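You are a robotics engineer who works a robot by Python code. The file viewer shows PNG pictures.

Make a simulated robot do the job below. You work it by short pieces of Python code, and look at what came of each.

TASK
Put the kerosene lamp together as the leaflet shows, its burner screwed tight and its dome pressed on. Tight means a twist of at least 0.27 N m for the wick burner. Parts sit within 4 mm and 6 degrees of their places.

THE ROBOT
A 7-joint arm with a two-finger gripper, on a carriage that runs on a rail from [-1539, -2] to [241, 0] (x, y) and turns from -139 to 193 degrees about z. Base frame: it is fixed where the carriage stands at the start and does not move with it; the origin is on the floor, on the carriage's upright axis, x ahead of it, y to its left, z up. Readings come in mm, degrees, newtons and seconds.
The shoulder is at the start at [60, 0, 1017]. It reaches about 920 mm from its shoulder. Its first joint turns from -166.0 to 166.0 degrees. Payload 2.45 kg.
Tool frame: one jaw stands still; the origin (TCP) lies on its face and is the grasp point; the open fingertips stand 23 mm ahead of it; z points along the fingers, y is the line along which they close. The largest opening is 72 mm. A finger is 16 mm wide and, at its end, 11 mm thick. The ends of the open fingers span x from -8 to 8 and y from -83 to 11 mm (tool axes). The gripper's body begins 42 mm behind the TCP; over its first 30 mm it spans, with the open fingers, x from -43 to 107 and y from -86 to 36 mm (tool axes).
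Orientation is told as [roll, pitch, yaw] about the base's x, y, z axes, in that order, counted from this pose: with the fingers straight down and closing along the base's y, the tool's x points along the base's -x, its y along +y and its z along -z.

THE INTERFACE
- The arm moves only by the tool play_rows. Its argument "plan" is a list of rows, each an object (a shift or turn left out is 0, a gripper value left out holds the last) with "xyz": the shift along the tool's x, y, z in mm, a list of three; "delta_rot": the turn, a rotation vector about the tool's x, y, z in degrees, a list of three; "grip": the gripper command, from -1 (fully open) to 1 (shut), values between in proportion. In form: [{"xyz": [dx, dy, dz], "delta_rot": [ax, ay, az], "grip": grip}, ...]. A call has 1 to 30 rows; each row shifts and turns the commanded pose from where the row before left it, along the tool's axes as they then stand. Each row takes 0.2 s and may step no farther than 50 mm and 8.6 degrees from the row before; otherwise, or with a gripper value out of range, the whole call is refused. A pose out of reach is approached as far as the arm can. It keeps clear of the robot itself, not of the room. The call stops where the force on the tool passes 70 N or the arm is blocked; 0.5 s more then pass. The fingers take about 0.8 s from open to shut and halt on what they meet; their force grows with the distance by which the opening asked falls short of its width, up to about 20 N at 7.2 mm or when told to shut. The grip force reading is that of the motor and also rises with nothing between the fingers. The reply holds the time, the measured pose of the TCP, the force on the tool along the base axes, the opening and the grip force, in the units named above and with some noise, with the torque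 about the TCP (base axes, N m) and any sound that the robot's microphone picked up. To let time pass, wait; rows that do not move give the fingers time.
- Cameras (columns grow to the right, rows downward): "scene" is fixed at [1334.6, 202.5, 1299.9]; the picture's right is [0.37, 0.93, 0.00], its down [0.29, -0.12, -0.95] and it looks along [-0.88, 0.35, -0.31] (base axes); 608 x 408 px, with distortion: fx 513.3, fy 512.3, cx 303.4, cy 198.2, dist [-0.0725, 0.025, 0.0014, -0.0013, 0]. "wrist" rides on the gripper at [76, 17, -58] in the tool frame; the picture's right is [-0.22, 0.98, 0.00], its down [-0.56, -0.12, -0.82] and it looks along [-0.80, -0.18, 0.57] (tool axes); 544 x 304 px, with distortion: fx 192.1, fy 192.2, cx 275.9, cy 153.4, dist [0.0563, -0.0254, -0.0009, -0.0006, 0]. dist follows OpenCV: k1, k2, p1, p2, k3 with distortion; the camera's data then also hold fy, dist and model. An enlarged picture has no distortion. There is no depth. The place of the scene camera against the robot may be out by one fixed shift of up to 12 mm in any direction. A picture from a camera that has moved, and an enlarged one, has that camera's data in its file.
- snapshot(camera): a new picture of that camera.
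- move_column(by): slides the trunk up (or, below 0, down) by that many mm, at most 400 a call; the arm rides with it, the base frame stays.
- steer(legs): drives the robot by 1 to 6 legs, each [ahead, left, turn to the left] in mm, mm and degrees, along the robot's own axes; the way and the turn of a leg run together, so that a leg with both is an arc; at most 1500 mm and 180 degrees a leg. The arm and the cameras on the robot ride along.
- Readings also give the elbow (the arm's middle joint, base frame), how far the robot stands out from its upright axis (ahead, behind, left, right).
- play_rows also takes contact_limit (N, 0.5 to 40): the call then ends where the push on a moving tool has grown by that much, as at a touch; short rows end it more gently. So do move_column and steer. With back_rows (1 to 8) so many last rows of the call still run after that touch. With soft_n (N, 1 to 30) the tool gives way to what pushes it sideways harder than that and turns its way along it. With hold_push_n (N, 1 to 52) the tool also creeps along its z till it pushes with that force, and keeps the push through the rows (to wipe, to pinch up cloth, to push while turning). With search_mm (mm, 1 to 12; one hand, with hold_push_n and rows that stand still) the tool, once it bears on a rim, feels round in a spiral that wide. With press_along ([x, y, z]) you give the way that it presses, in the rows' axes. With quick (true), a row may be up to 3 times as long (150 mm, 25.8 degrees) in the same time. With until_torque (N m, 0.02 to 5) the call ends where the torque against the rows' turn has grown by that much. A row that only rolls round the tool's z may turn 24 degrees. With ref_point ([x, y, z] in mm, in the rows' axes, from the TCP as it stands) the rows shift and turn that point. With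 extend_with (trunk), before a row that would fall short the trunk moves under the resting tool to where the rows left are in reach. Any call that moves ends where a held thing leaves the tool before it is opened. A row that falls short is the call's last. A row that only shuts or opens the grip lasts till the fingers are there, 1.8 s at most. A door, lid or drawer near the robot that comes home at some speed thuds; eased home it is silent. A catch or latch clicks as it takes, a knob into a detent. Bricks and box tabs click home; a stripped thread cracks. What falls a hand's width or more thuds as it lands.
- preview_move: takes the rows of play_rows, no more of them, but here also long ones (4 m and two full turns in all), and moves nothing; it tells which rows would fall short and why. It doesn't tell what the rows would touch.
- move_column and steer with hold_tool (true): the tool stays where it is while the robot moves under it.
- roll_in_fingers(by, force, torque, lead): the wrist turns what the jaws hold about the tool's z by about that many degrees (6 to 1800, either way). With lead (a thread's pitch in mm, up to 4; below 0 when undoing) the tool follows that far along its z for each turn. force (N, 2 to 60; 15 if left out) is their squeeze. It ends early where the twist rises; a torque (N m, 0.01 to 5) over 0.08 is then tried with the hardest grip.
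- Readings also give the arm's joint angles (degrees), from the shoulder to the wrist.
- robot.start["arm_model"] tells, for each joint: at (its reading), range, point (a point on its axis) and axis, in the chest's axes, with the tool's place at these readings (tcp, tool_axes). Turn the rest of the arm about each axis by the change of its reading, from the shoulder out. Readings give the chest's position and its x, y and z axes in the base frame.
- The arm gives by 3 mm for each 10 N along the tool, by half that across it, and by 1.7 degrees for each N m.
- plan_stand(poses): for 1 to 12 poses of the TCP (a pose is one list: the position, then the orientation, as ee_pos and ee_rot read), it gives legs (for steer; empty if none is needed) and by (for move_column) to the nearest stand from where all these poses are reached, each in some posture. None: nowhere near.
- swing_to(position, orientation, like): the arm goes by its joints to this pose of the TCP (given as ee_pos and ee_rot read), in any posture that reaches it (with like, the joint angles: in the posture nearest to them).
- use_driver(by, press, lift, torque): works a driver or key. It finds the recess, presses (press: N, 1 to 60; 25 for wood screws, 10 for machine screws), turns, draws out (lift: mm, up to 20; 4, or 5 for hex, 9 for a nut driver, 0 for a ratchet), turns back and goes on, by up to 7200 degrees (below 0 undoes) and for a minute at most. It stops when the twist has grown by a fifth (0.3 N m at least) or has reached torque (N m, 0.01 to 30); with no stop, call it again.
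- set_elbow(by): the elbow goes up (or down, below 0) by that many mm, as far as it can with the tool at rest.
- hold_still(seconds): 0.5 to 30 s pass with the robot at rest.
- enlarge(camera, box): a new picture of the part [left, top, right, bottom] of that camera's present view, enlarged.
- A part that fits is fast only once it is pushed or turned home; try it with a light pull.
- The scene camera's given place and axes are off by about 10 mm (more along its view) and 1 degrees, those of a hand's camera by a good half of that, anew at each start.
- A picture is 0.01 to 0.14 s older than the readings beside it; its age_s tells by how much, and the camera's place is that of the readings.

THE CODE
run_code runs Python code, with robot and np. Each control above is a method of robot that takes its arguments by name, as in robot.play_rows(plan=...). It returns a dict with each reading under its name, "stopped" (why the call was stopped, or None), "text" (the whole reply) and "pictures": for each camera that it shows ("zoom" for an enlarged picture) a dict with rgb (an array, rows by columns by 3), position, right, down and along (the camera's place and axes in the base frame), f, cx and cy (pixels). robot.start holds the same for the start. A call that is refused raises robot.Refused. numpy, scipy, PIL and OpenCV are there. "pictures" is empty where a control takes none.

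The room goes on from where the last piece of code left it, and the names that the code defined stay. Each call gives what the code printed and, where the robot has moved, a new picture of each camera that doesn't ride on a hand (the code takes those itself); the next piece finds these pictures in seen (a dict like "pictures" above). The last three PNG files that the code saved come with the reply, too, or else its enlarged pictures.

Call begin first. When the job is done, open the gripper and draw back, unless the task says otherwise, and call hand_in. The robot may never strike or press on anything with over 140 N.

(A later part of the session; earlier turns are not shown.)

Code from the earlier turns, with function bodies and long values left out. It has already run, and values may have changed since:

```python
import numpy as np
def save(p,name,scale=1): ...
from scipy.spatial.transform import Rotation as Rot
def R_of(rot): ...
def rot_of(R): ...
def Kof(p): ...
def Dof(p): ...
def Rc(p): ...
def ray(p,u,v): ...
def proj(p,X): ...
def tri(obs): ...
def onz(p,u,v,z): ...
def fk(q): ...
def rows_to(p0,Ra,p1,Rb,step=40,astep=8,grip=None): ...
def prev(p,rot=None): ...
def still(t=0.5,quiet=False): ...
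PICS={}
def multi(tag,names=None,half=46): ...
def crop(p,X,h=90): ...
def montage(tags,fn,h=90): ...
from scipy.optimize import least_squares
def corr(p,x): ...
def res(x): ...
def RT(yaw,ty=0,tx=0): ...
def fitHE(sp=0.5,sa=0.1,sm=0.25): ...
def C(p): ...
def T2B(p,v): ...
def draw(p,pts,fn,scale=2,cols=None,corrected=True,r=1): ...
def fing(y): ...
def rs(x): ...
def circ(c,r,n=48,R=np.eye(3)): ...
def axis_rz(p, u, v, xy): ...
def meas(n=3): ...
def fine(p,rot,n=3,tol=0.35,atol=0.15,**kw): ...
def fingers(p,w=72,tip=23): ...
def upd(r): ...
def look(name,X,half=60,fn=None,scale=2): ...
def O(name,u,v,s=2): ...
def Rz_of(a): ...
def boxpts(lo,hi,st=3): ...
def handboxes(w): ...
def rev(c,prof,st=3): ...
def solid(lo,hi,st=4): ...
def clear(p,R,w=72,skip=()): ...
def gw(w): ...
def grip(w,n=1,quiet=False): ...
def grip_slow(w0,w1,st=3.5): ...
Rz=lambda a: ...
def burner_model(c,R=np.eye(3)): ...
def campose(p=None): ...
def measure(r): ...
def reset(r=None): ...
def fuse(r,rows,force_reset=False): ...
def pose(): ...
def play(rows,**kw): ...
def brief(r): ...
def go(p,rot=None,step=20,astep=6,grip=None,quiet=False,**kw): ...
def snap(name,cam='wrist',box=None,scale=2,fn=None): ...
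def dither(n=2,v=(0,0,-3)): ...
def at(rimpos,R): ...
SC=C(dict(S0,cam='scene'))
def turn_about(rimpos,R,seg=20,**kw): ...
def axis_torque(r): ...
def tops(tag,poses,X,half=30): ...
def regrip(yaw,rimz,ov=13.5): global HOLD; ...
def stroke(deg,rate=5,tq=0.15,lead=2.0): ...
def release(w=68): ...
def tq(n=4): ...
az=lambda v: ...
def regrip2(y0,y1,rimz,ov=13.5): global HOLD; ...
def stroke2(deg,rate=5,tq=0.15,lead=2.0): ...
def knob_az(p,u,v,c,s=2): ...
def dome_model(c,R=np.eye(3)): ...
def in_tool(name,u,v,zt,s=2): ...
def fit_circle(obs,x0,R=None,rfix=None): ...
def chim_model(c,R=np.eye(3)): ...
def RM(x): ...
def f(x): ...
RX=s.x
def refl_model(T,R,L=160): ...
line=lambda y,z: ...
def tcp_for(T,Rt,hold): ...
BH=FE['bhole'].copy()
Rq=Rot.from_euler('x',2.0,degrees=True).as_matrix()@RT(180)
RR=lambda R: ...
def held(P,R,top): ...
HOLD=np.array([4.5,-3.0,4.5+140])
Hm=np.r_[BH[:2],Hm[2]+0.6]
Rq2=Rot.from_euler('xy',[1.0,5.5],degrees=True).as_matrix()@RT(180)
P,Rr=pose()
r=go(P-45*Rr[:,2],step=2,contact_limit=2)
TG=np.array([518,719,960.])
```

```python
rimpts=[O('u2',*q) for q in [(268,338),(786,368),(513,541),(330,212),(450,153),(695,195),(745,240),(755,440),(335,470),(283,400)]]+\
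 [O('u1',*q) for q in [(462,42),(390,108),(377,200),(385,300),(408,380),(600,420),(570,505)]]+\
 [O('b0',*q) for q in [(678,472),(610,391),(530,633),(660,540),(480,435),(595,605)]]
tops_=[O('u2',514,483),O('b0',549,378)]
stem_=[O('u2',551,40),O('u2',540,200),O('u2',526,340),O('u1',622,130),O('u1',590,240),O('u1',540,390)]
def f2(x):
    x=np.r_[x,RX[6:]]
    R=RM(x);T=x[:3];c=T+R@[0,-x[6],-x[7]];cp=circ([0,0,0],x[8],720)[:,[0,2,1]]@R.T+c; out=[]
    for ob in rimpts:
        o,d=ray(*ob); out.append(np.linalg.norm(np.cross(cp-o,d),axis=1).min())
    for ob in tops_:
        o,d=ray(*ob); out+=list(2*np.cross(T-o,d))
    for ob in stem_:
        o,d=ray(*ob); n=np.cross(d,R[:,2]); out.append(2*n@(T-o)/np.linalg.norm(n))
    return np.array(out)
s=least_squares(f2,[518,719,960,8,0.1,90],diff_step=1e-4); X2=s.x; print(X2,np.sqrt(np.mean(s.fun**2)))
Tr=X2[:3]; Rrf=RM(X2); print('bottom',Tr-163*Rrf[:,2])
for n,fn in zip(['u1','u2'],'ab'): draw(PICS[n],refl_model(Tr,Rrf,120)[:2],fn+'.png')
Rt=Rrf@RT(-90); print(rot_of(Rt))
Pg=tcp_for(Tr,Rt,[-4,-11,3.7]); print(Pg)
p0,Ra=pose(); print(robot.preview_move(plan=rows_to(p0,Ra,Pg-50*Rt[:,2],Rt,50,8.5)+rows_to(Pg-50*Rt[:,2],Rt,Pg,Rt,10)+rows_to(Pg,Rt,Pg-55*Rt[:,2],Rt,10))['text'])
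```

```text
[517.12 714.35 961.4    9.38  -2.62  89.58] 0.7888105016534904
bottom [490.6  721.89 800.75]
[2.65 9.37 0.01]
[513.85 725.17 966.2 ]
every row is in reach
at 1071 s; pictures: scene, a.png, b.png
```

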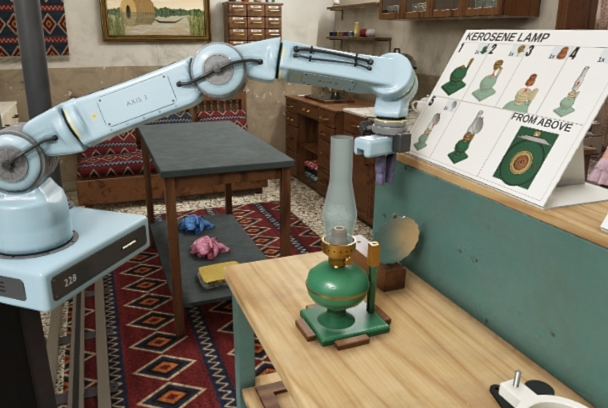

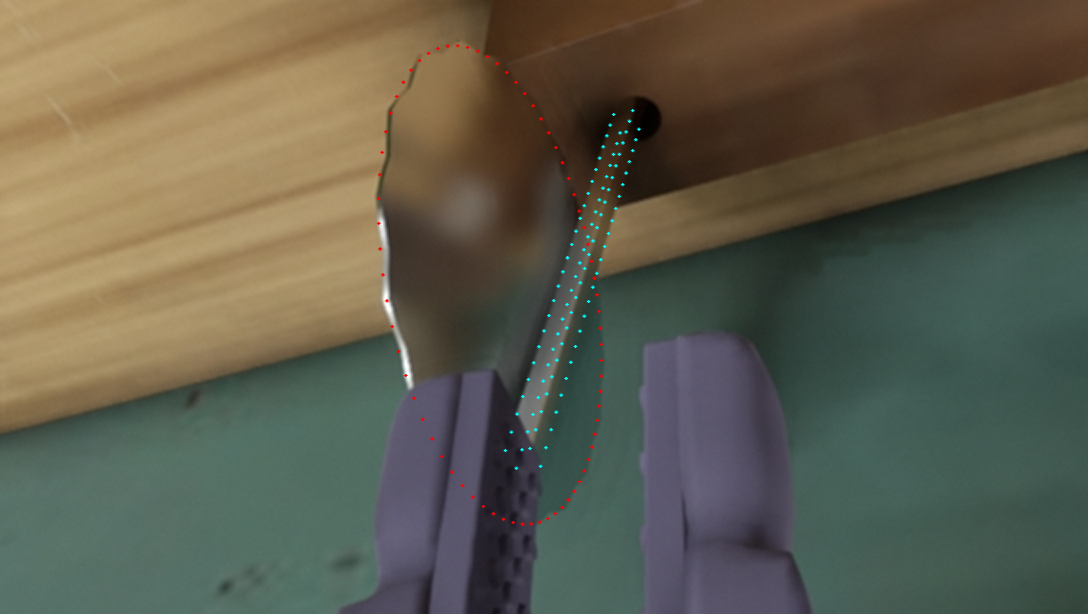

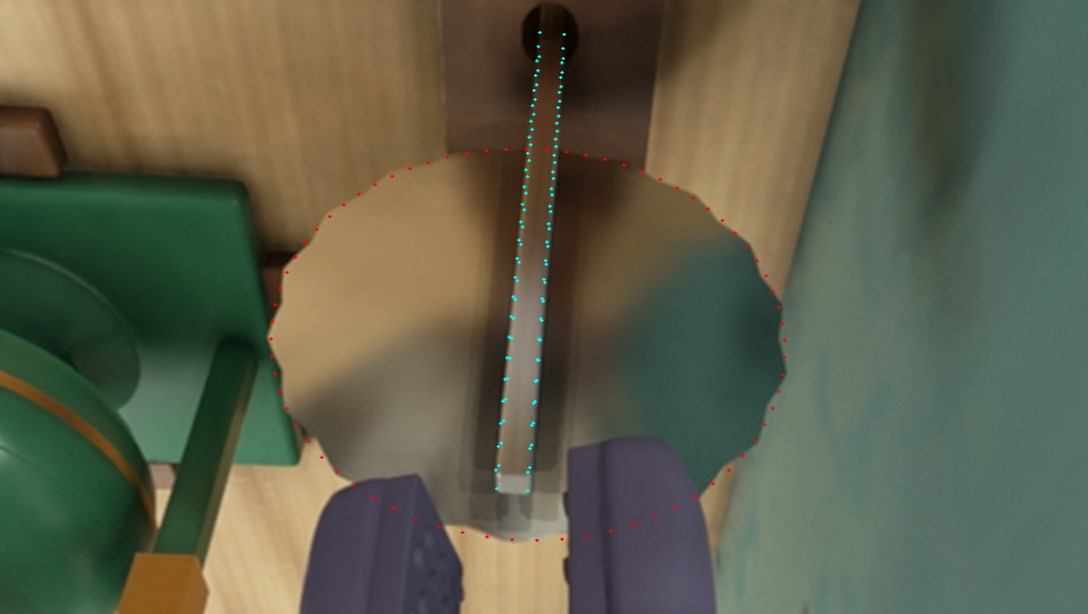

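```python
Tr=np.array([517.7,714.4,961.3]); Rrf=Rot.from_euler('xyz',[9.6,-2.6,89.6],degrees=True).as_matrix(); Rt=Rrf@RT(-90)
grip(22,2)
go(tcp_for(Tr,Rt,[-4,-11,65]),Rt,step=6,astep=3)
go(tcp_for(Tr,Rt,[-4,-11,32]),Rt,step=4,contact_limit=3); dither(1,(0,0,-2))
p=look('s0',Tr-[0,0,15],70); draw(p,refl_model(Tr,Rrf,120)[:2]+[fingers(p,22)],'a.png')
u,v=proj(SC,Tr)[0]; p=snap('s0s','scene',[u-45,v-30,u+45,v+30]); draw(p,refl_model(Tr,Rrf,120)[:2]+[fingers(p,22)],'b.png')
```

```text
t 1071.7 est [ 469.92  722.23 1035.26] rot [-0.03  0.07 15.13] F [-0.18 -0.14 -0.17] M [-0.02 -0.02  0.01] w 21.8 gf 0.1 q [-26  63 -12  36 -19  98  25] trunk 1078.6 
t 1074.5 est [ 522.95  721.81 1026.64] rot [2.77 9.61 0.07] F [0.01 0.03 0.06] M [0.01 0.02 0.  ] w 21.8 gf 0.1 q [-18  74 -13  14 -16 115  28] trunk 1077.5 
t 1076.8 est [519.42 724.62 993.85] rot [2.7  9.65 0.05] F [ 0.18  0.23 -0.58] M [ 0.03 -0.02 -0.01] w 21.8 gf 0.0 q [-19  73 -11  23 -12 105  32] trunk 1077.8
at 1078 s; pictures: scene, a.png, b.png
```

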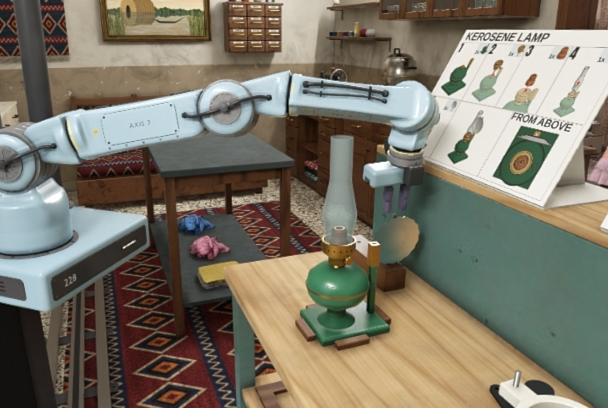

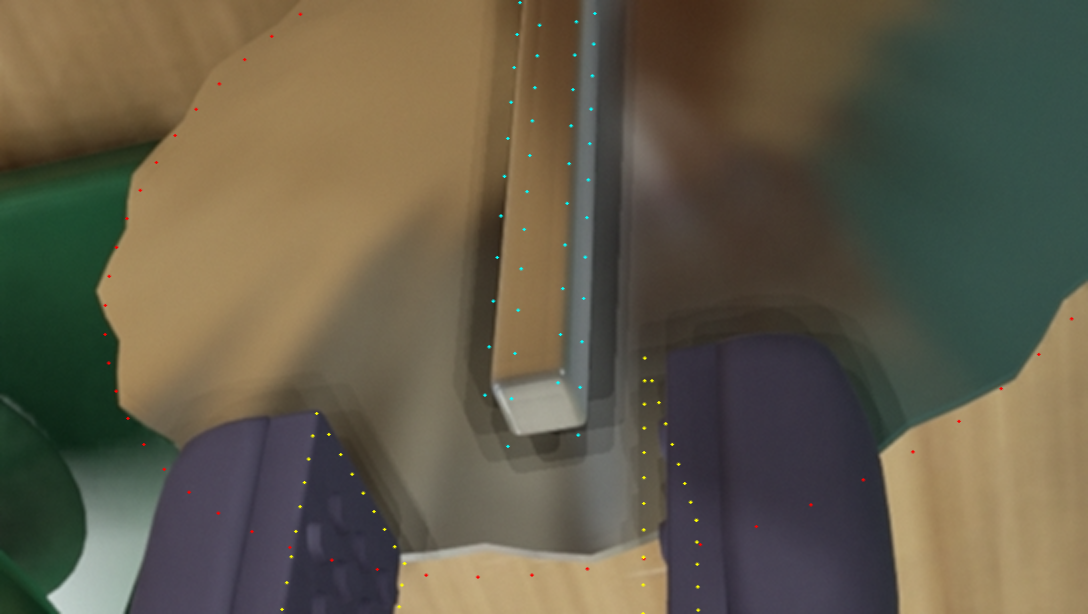

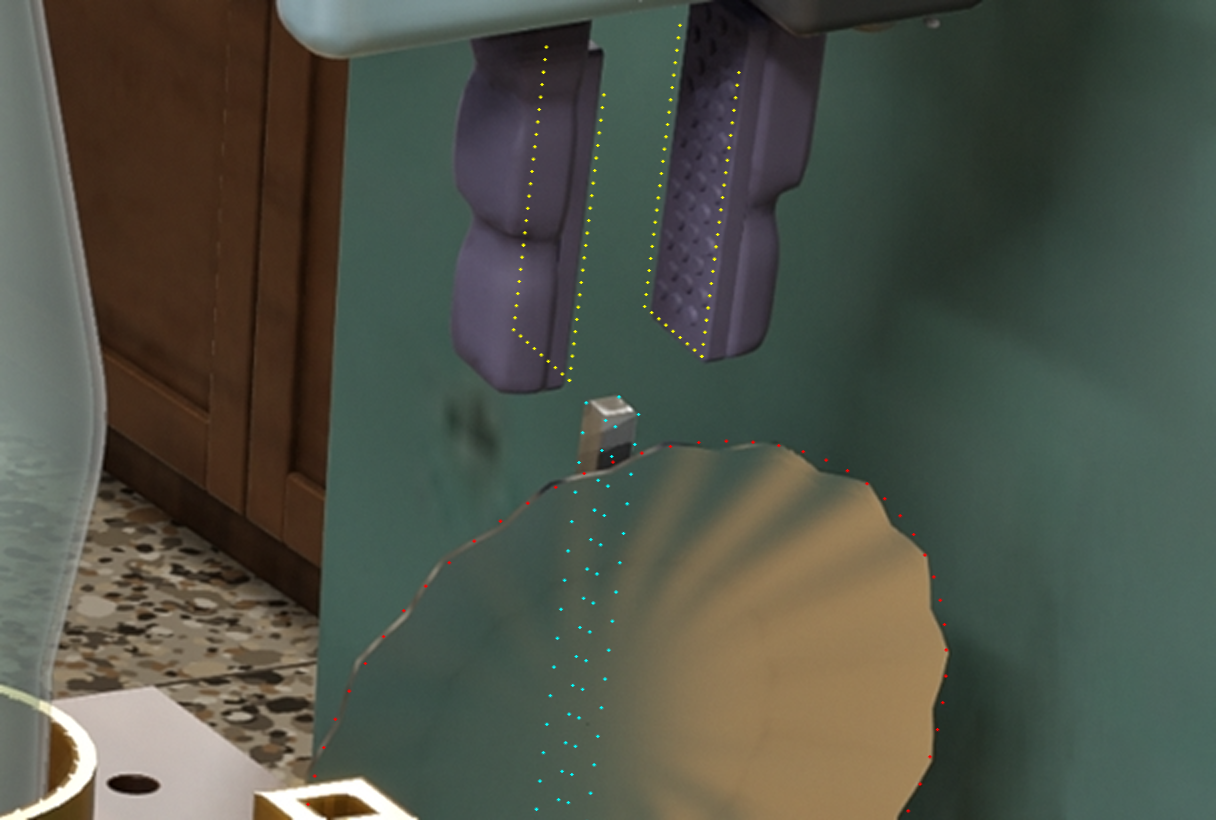

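```python
r=go(tcp_for(Tr,Rt,[-4.5,-11,3.0]),Rt,step=1.5,contact_limit=2)
if not r['stopped']:
    go(tcp_for(Tr,Rt,[-4.5,-3.8,3.0]),Rt,step=1.2)
    p=look('s1',Tr-[0,0,15],70); draw(p,refl_model(Tr,Rrf,120)[:2]+[fingers(p,22)],'a.png')
    grip(13,1); grip(0,1); still(1)
    p=look('s2',Tr-[0,0,15],70); draw(p,refl_model(Tr,Rrf,120)[:2]+[fingers(p,6)],'b.png')
```

```text
t 1082.7 est [514.53 725.02 965.56] rot [2.64 9.59 0.04] F [-0.62  0.2   0.07] M [-0.02 -0.03 -0.02] w 21.8 gf 0.1 q [-20  72 -10  29 -10  98  34] trunk 1077.8 
  !! pose off prediction by [1.62 1.72 0.13]
t 1084.4 est [515.41 719.78 965.31] rot [2.78 9.7  0.09] F [0.33 0.29 0.05] M [-0.05  0.    0.  ] w 21.8 gf 0.1 q [-20  70 -10  34  -9  94  35] trunk 1077.8 
t 1085.0 est [515.41 719.78 965.31] rot [2.78 9.7  0.09] F [0.02 0.08 0.19] M [-0.01  0.01  0.  ] w 12.7 gf 0.0 q [-20  70 -10  34  -9  94  35] trunk 1077.8 
t 1085.6 est [515.41 719.78 965.31] rot [2.78 9.7  0.09] F [-0.15 -0.47  0.4 ] M [-0.1   0.    0.03] w 6.0 gf 19.2 q [-20  70 -10  34  -9  94  35] trunk 1077.8 
t 1086.6 est [515.41 719.78 965.31] rot [2.78 9.7  0.09] F [ 0.03 -0.6   0.01] M [-0.1  -0.01  0.  ] w 6.0 gf 19.6 q [-20  70 -10  33  -9  94  35] trunk 1077.8
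at 1087 s; pictures: scene, a.png, b.png
```

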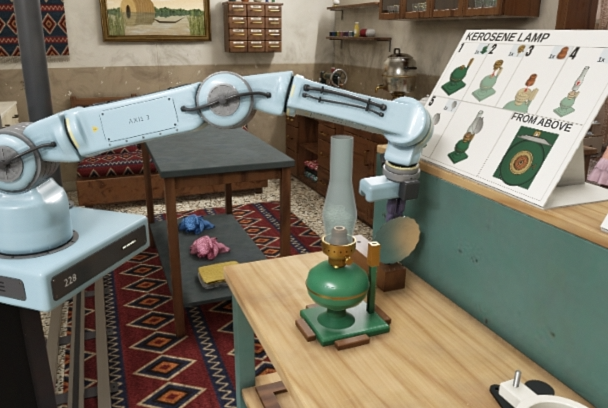

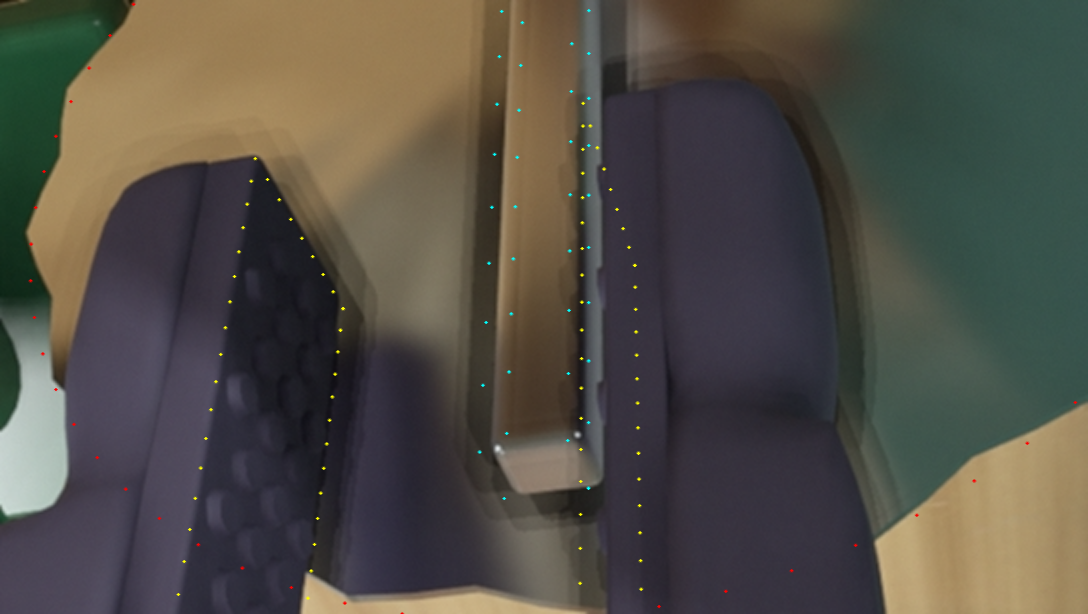

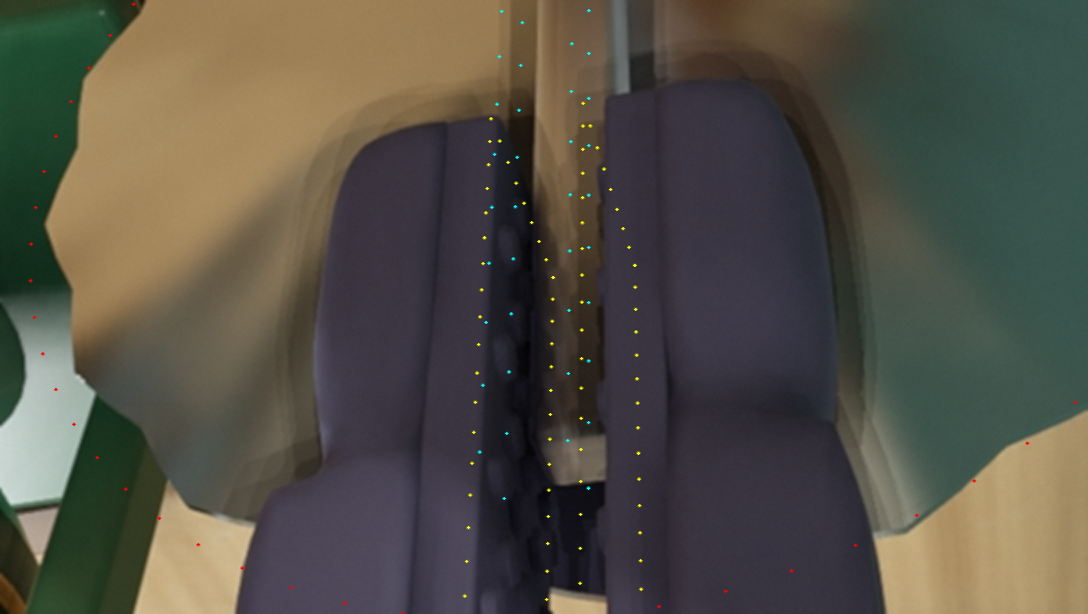

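```python
P,Rr=pose(); HOLD=np.array([-3.5,-3.0,3.5+140]); Hm=P+Rr@HOLD; print(Hm)
Hm=np.r_[BH[:2],Hm[2]+3]
r=go(at(Hm,RT(0)),RT(0),step=1.5,astep=0.6,contact_limit=3)
if not r['stopped']:
    P,Rr=pose(); r=go(P+[0,0,62],RT(0),step=2,contact_limit=3)
if not r['stopped']:
    go([490,665,1090],RT(0),step=6); go([490,655,1135],RT(0),step=6)
    go([490,655,1135],RT(-90),astep=4)
snap('s3',fn='a.png')
```

```text
[494.69 723.7  823.29]
t 1090.7 est [491.8  720.92 969.4 ] rot [-0.02 -0.14 -0.1 ] F [ 0.11  0.23 -1.05] M [-0.01  0.01  0.  ] w 6.0 gf 19.8 q [-25  67 -11  40 -15  87  43] trunk 1080.2 
t 1097.9 est [ 491.25  720.99 1032.03] rot [-0.   -0.08 -0.08] F [ 0.06  0.01 -0.99] M [-0.02 -0.01 -0.02] w 6.0 gf 19.2 q [-25  65 -13  33 -19  99  38] trunk 1080.2 
t 1101.2 est [ 490.15  664.42 1090.4 ] rot [ 0.01 -0.1  -0.03] F [-0.3   0.06 -0.99] M [ 0.    0.01 -0.03] w 6.0 gf 19.1 q [-26  49 -13  56 -17  90  39] trunk 1080.2 
t 1103.3 est [ 489.86  654.87 1134.55] rot [-0.02 -0.09 -0.07] F [-0.54  0.23 -0.78] M [ 0.03  0.02 -0.03] w 6.0 gf 19.5 q [-25  47 -13  53 -20  97  36] trunk 1080.2 
t 1108.4 est [ 488.89  654.46 1133.3 ] rot [ -0.14   0.01 -89.93] F [ 0.11  0.22 -0.85] M [-0.02 -0.02  0.  ] w 6.0 gf 19.8 q [-34  50 -35  53  -5 100 116] trunk 1080.2
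at 1108 s; pictures: scene, a.png
```

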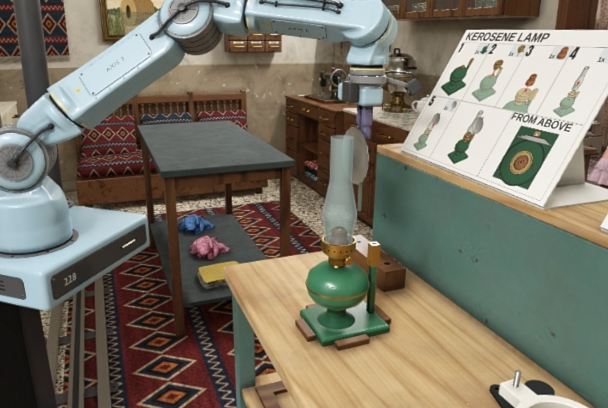

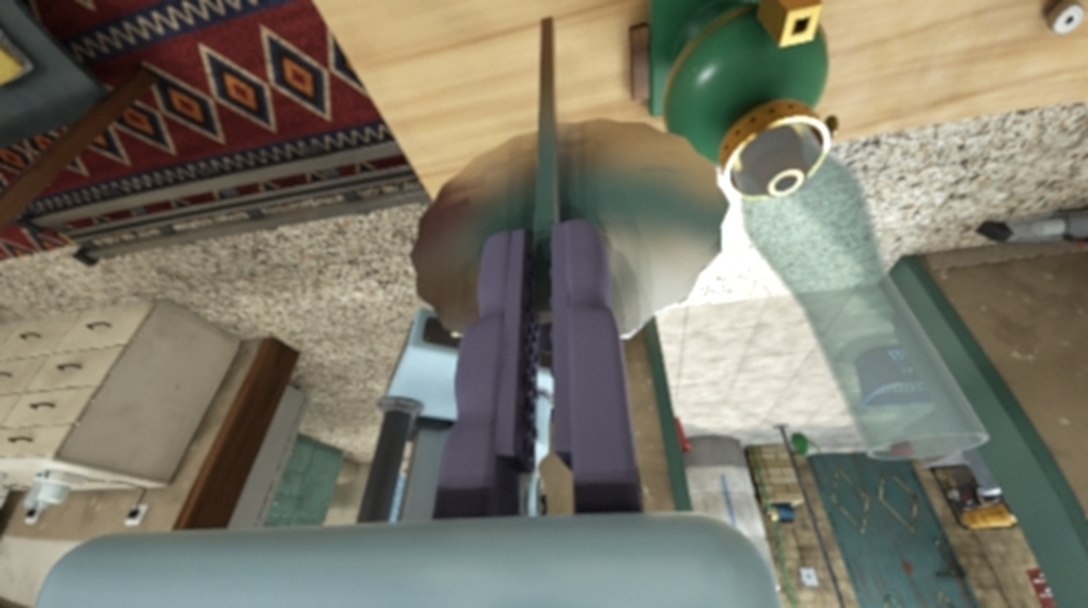

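```python
SK=np.array([610.3,617.3,949.5]); HOLD=np.array([-3.5,-3.0,166.5]); Rs=RT(-90.3)
go(at(SK+[0,22,14],Rs),Rs,step=5,contact_limit=4)
r=go(at(SK+[0,0,8],Rs),Rs,step=2,contact_limit=2); dither(2,(0,0,-2))
P,Rr=pose()
def stem_pts(P,R,hold,L=60): return P+(np.array([[sx*3,sy*3,-z] for sx in(-1,1) for sy in(-1,1) for z in np.arange(0,L+.1,3)])+hold)@R.T
def sq(c,h): return np.array([c+[a,b,0] for t in np.linspace(-h,h,9) for a,b in((t,h),(t,-h),(h,t),(-h,t))])
u,v=proj(SC,SK+[0,0,15])[0]; boxS=[u-45,v-30,u+45,v+30]
p=snap('q0','scene',boxS); draw(p,[stem_pts(P,Rr,HOLD),np.vstack([sq(SK,8),sq(SK,3.6)])],'a.png')
p=snap('q1',box=[230,0,320,50]); draw(p,[stem_pts(P,Rr,HOLD),np.vstack([sq(SK,8),sq(SK,3.6)])],'b.png')
p=snap('q2','scene',[290,70,440,260],fn='c.png')
```

```text
t 1114.2 est [ 614.44  643.91 1132.08] rot [  0.16  -0.09 -89.99] F [ 0.05  0.12 -0.71] M [0.   0.02 0.  ] w 6.0 gf 19.4 q [-17  61 -33  28 -11 117 103] trunk 1080.2 
t 1117.4 est [ 613.41  621.61 1124.49] rot [  0.13  -0.06 -90.33] F [ 0.08  0.07 -0.75] M [ 0.01 -0.01  0.01] w 6.0 gf 19.7 q [-20  54 -33  44  -7 105 106] trunk 1080.2
at 1120 s; pictures: scene, a.png, b.png, c.png
```

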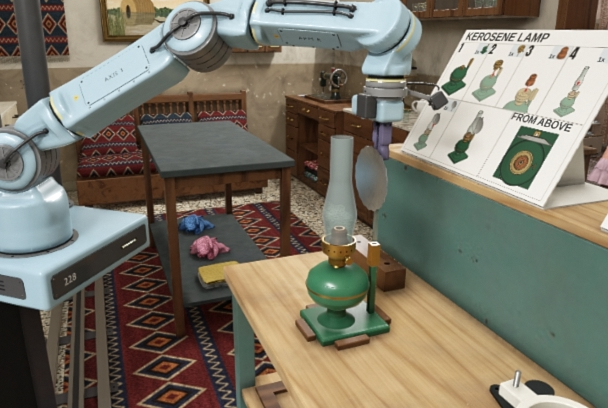

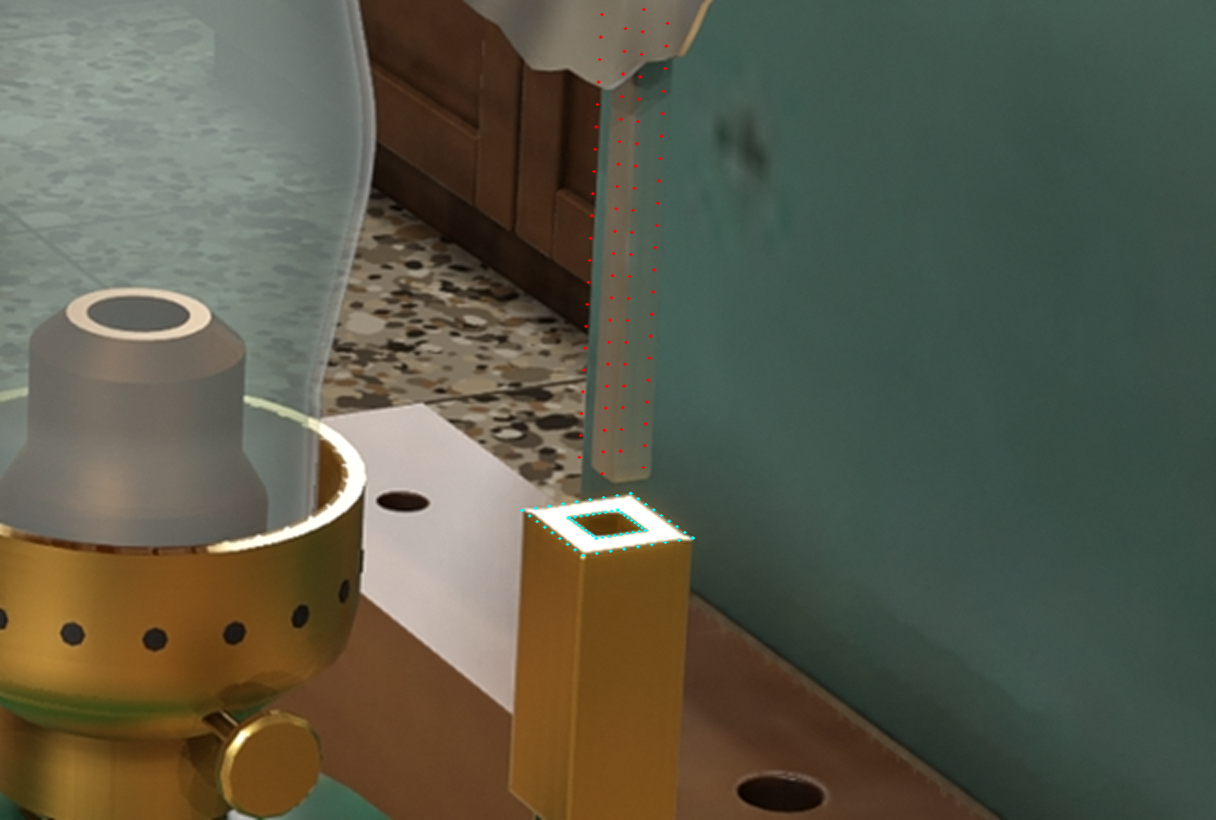

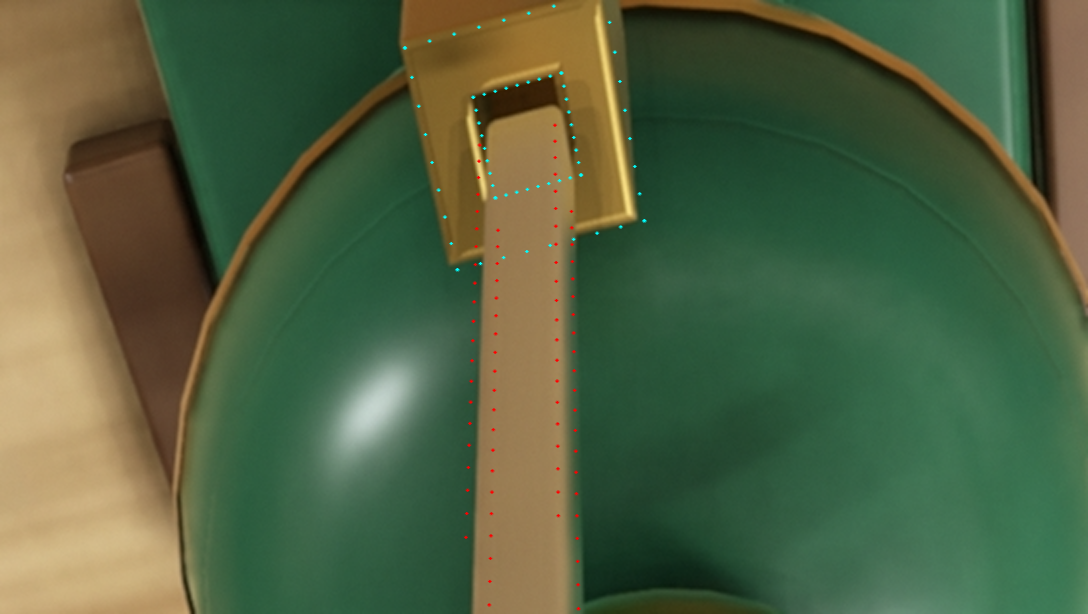

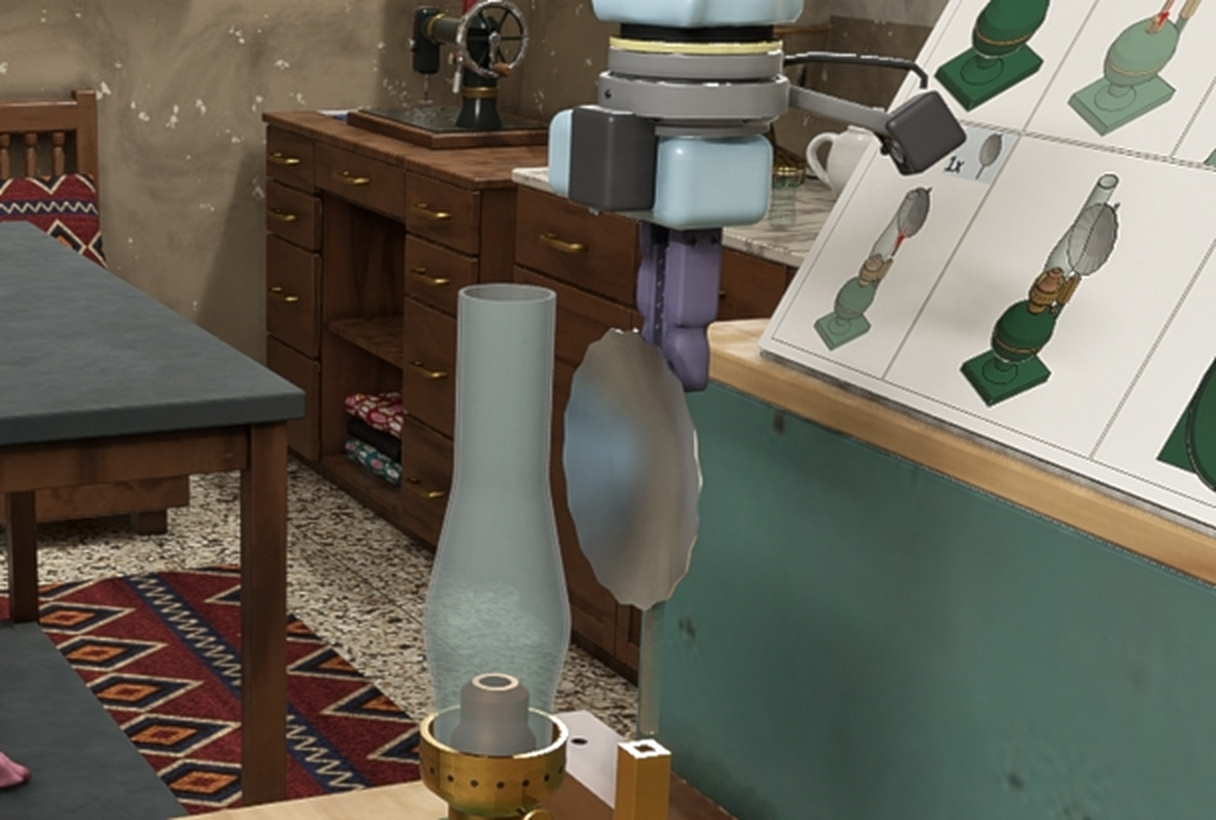

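```python
sb,e=tri([O('q0',640,469),O('q1',523,113)]); print(sb-[0,3,0],np.array(e))
sc_,e=tri([O('q0',607,524),O('q1',524,132)]); print(sc_,np.array(e))
d=sc_-(sb-[0,2.9,0]); print(d,'model end',P+Rr@HOLD)
P,Rr=pose(); HOLD=((sb-[0,2.9,0])-P)@Rr; print(HOLD)
r=play([{'xyz':(Rr.T@np.array([d[0],d[1],0])).tolist()},{},{}]+[{'xyz':[0,0,(-d[2]-2)/5]}]*5+[{},{}],contact_limit=2); brief(r)
P,Rr=pose()
p=snap('q0','scene',boxS); draw(p,[stem_pts(P,Rr,HOLD),np.vstack([sq(sc_,8)])],'a.png')
p=snap('q1',box=[230,0,320,50]); draw(p,[],'b.png')
```

```text
[610.97 618.42 956.8 ] [0.04 0.04]
[610.08 617.57 949.37] [0.02 0.02]
[-0.89 -0.95 -7.43] model end [610.21 617.51 958.01]
[ -2.48  -2.25 167.71]
t 1121.8 est [ 612.12  620.36 1119.16] rot [  0.13  -0.06 -90.33] F [-0.06 -0.01 -0.98] M [-0.01 -0.04 -0.04] w 6.0 gf 20.0 q [-21  54 -33  46  -6 103 106] trunk 1080.2
at 1122 s; pictures: scene, a.png, b.png
```

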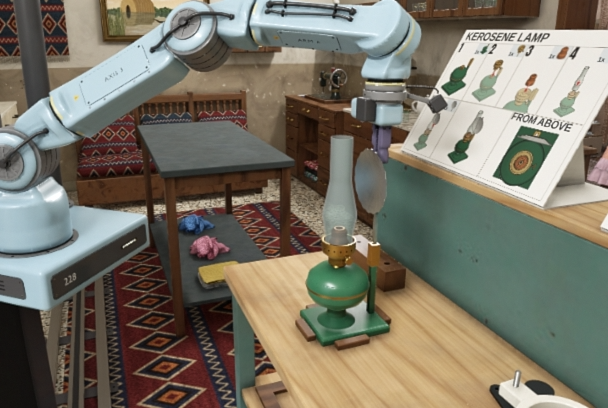

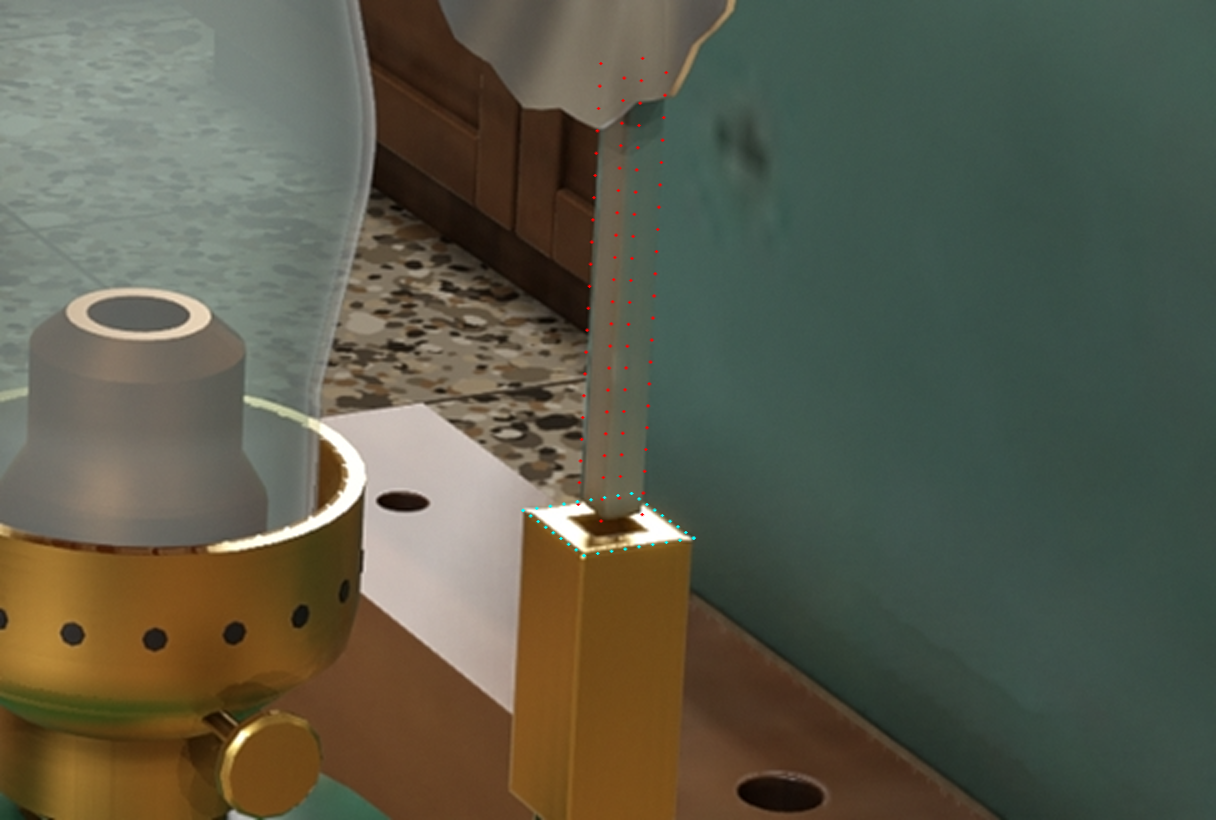

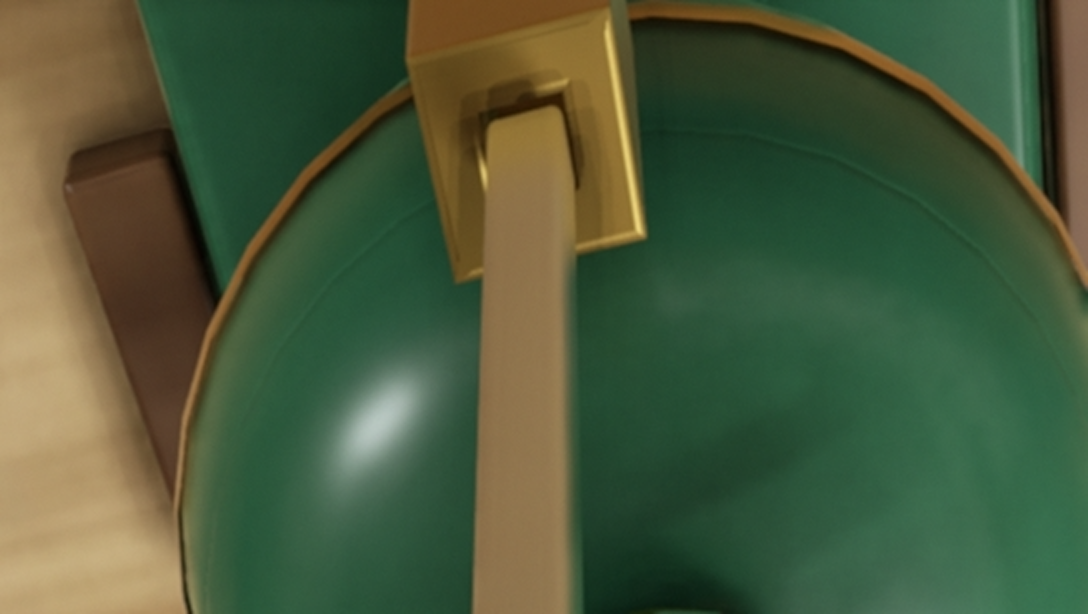

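```python
r=play([{'xyz':[-0.3,0,0]},{}]+[{'xyz':[0,0,0.6]}]*16+[{},{}],contact_limit=2); brief(r)
if not r['stopped']:
    r=play([{'xyz':[0,0,1.0]}]*24+[{},{}],contact_limit=3); brief(r)
P,Rr=pose(); print('end',P+Rr@HOLD)
p=snap('q2','scene',[290,90,440,280],fn='c.png')
```

```text
t 1126.0 est [ 612.39  620.03 1109.54] rot [  0.13  -0.06 -90.33] F [-0.14  0.07 -0.77] M [-0.02  0.03 -0.01] w 6.0 gf 19.9 q [-21  54 -33  48  -5 101 107] trunk 1080.2 
t 1131.4 est [ 612.31  620.17 1085.92] rot [  0.13  -0.06 -90.33] F [ 0.12  0.08 -1.03] M [0.   0.01 0.  ] w 6.0 gf 19.3 q [-22  55 -33  51  -3  96 108] trunk 1080.2 
end [610.42 617.51 918.21]
at 1131 s; pictures: scene, c.png
```

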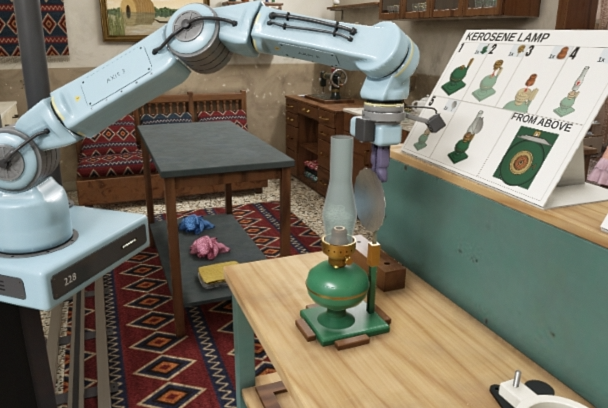

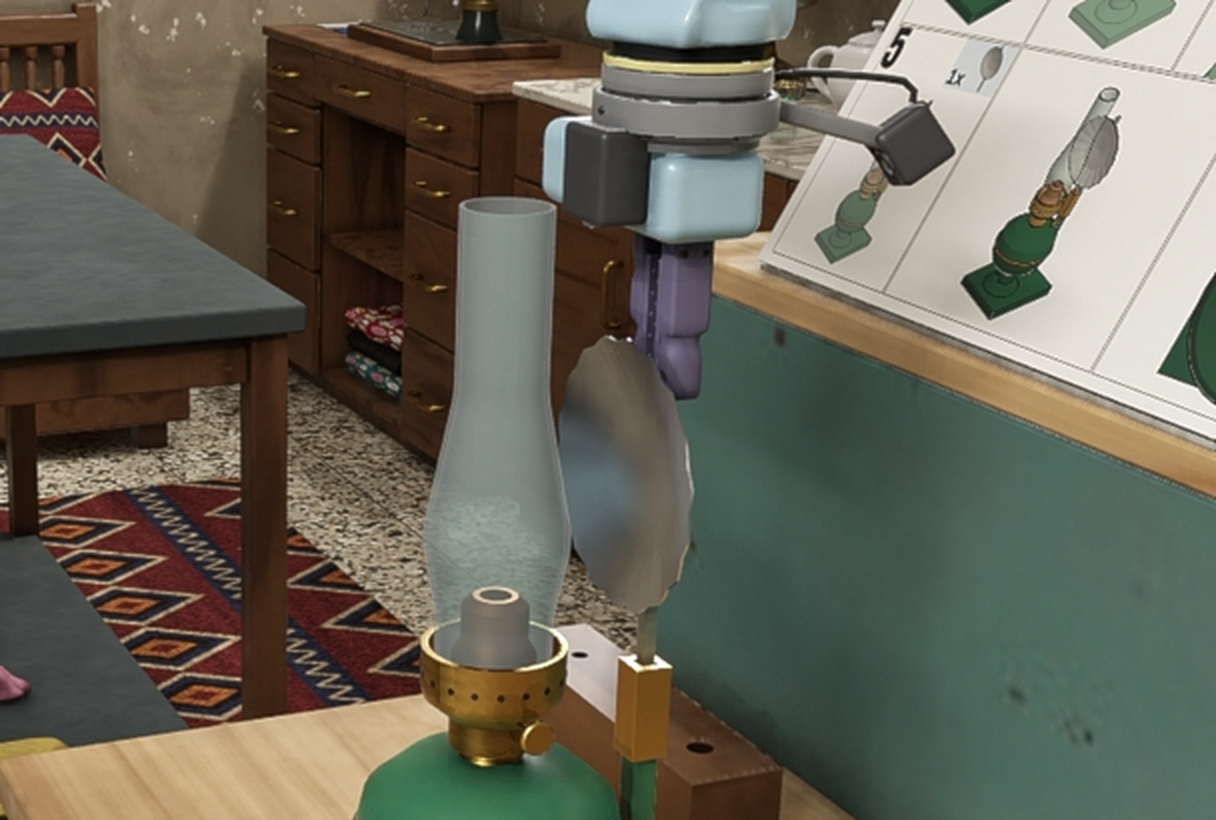

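```python
r=play([{'xyz':[0,0,0.7]}]*28+[{},{}],contact_limit=3); brief(r)
P,Rr=pose(); print('end',P+Rr@HOLD)
p=snap('q0','scene',boxS,fn='a.png')
if r['stopped']:
    r=play([{}]*8,hold_push_n=6); brief(r); P,Rr=pose(); print('end',P+Rr@HOLD)
p=snap('q0','scene',boxS,fn='b.png')
```

```text
>> 1134.8 ["stopped in row 14: the force on the tool changed by as much as was asked; the commanded pose now lies on the row's line, as far along as the tool got"]
t 1134.8 est [ 612.48  620.56 1076.58] rot [  0.28  -0.14 -90.38] F [-0.1 -0.4  0.1] M [ 0.01 -0.04  0.02] w 6.0 gf 19.5 q [-22  55 -33  52  -2  94 108] trunk 1080.2 STOP
end [611.03 617.69 908.87]
t 1136.5 est [ 612.48  619.9  1076.64] rot [  0.41  -0.09 -90.32] F [-0.06  0.05  4.63] M [ 0.01  0.02 -0.01] w 6.0 gf 20.1 q [-22  55 -33  53  -2  94 109] trunk 1080.3 
end [611.42 617.16 908.93]
at 1137 s; pictures: scene, a.png, b.png
```

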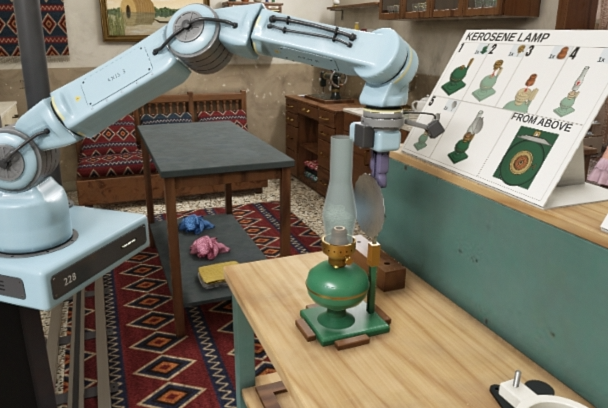

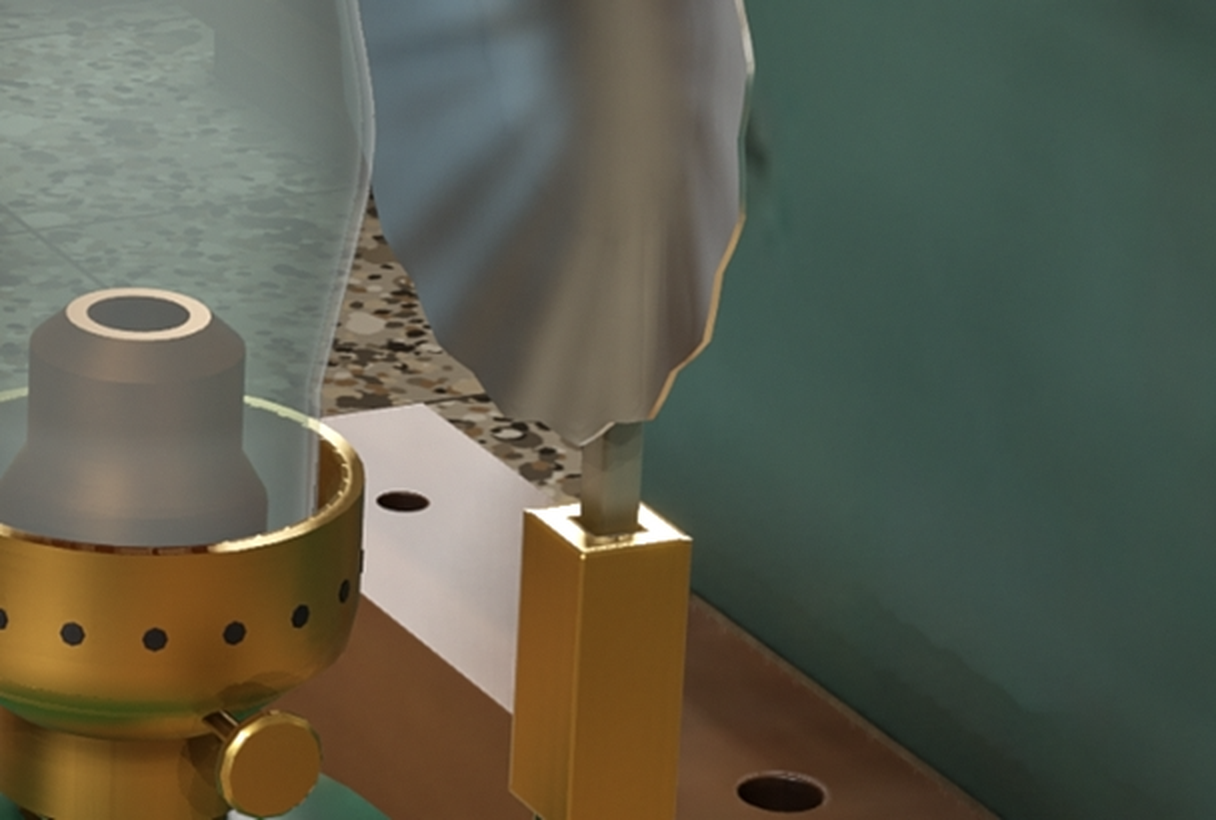

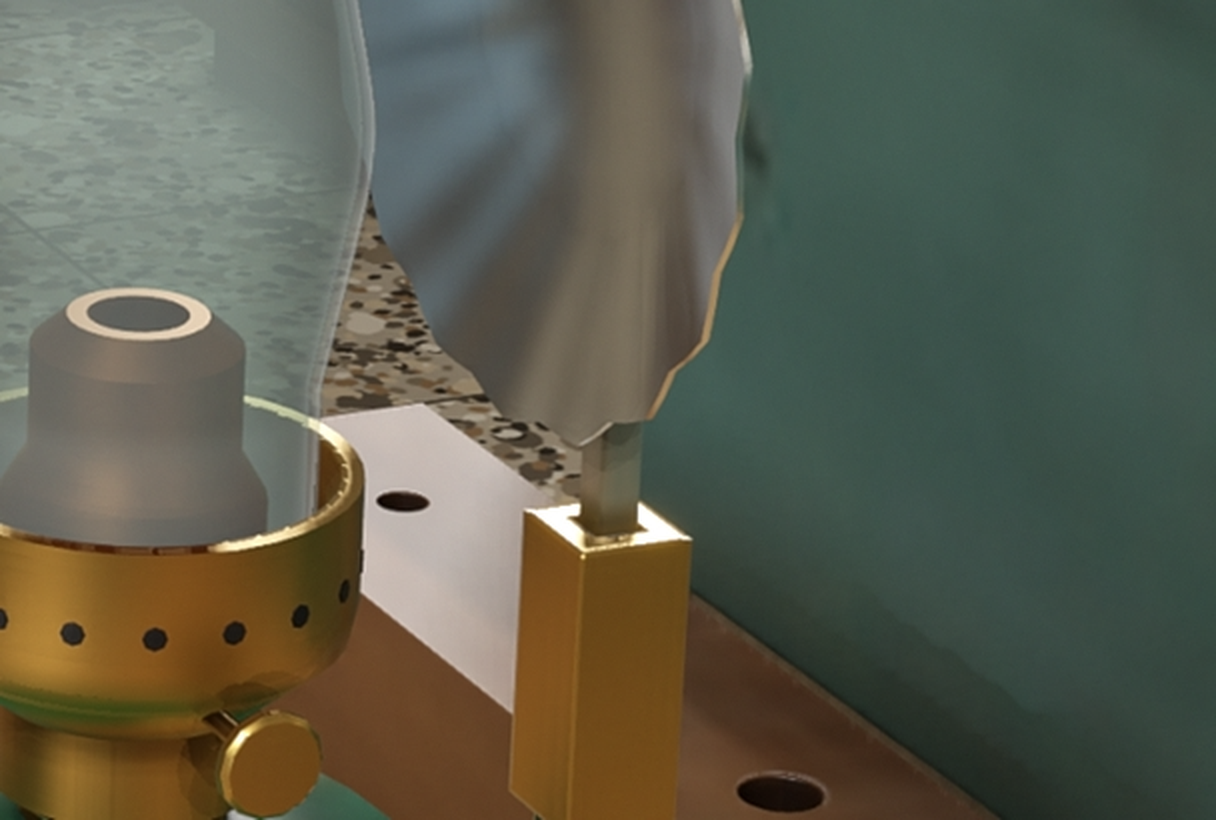

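```python
upd(robot.play_rows(plan=[{'xyz':[0,0,-0.6]}]*2+[{},{}])); still(0.5)
grip(18,2); reset(); P,Rr=pose()
go(P+4*Rr[:,1]+[0,2,0],step=1.2); P,Rr=pose()
r=go(P+[0,3,45],step=2.5,contact_limit=2)
if not r['stopped']:
    go([600,620,1175],step=6); grip(72,2)
    go([500,560,1200],RT(-40),step=10,astep=4)
    go([440,480,1180],RT(40),step=10,astep=5); dither(1)
p=snap('f0','scene',[270,120,430,355],fn='a.png')
p=snap('f1',fn='b.png')
```

```text
t 1137.9 est [ 612.48  619.9  1076.64] rot [  0.41  -0.09 -90.32] F [0.27 0.42 2.77] M [ 0.03 -0.02  0.02] w 6.0 gf 19.7 q [-22  55 -33  53  -2  94 109] trunk 1080.2 
t 1138.7 est [ 612.48  619.9  1076.64] rot [  0.41  -0.09 -90.32] F [0.14 0.34 1.02] M [0.01 0.   0.  ] w 18.2 gf 0.1 q [-22  55 -33  53  -2  94 109] trunk 1080.2 
t 1140.0 est [ 616.26  621.86 1075.89] rot [  0.31  -0.07 -90.33] F [ 0.52  0.06 -0.2 ] M [0.02 0.01 0.01] w 18.2 gf 0.0 q [-21  56 -33  51  -2  95 108] trunk 1080.2 
t 1144.6 est [ 616.38  625.26 1121.01] rot [  0.33  -0.07 -90.32] F [-0.02 -0.08 -0.27] M [-0.03  0.01 -0.02] w 18.2 gf 0.1 q [-20  56 -33  42  -7 106 106] trunk 1080.2 
t 1147.1 est [ 600.57  620.02 1175.48] rot [  0.31  -0.06 -90.33] F [ 0.12 -0.06  0.54] M [ 0.   -0.03 -0.01] w 18.2 gf 0.0 q [-20  53 -34  38 -12 116 103] trunk 1080.2 
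t 1148.3 est [ 600.57  620.02 1175.48] rot [  0.31  -0.06 -90.33] F [ 0.16 -0.3  -0.04] M [-0.03  0.02 -0.03] w 72.0 gf 0.0 q [-20  53 -34  38 -12 116 103] trunk 1080.2 
t 1151.4 est [ 499.62  562.06 1199.52] rot [ -0.07   0.09 -40.14] F [ 0.66 -0.28 -0.49] M [-0.01  0.   -0.04] w 72.0 gf 0.0 q [-30  32 -24  72 -16  95  69] trunk 1080.2 
t 1155.3 est [ 439.2   480.26 1179.22] rot [ 0.05 -0.05 39.97] F [0.22 0.23 0.01] M [ 0.05  0.01 -0.02] w 72.0 gf 0.1 q [-24  17  -7  98 -20  78   5] trunk 1080.2
at 1156 s; pictures: scene, a.png, b.png
```

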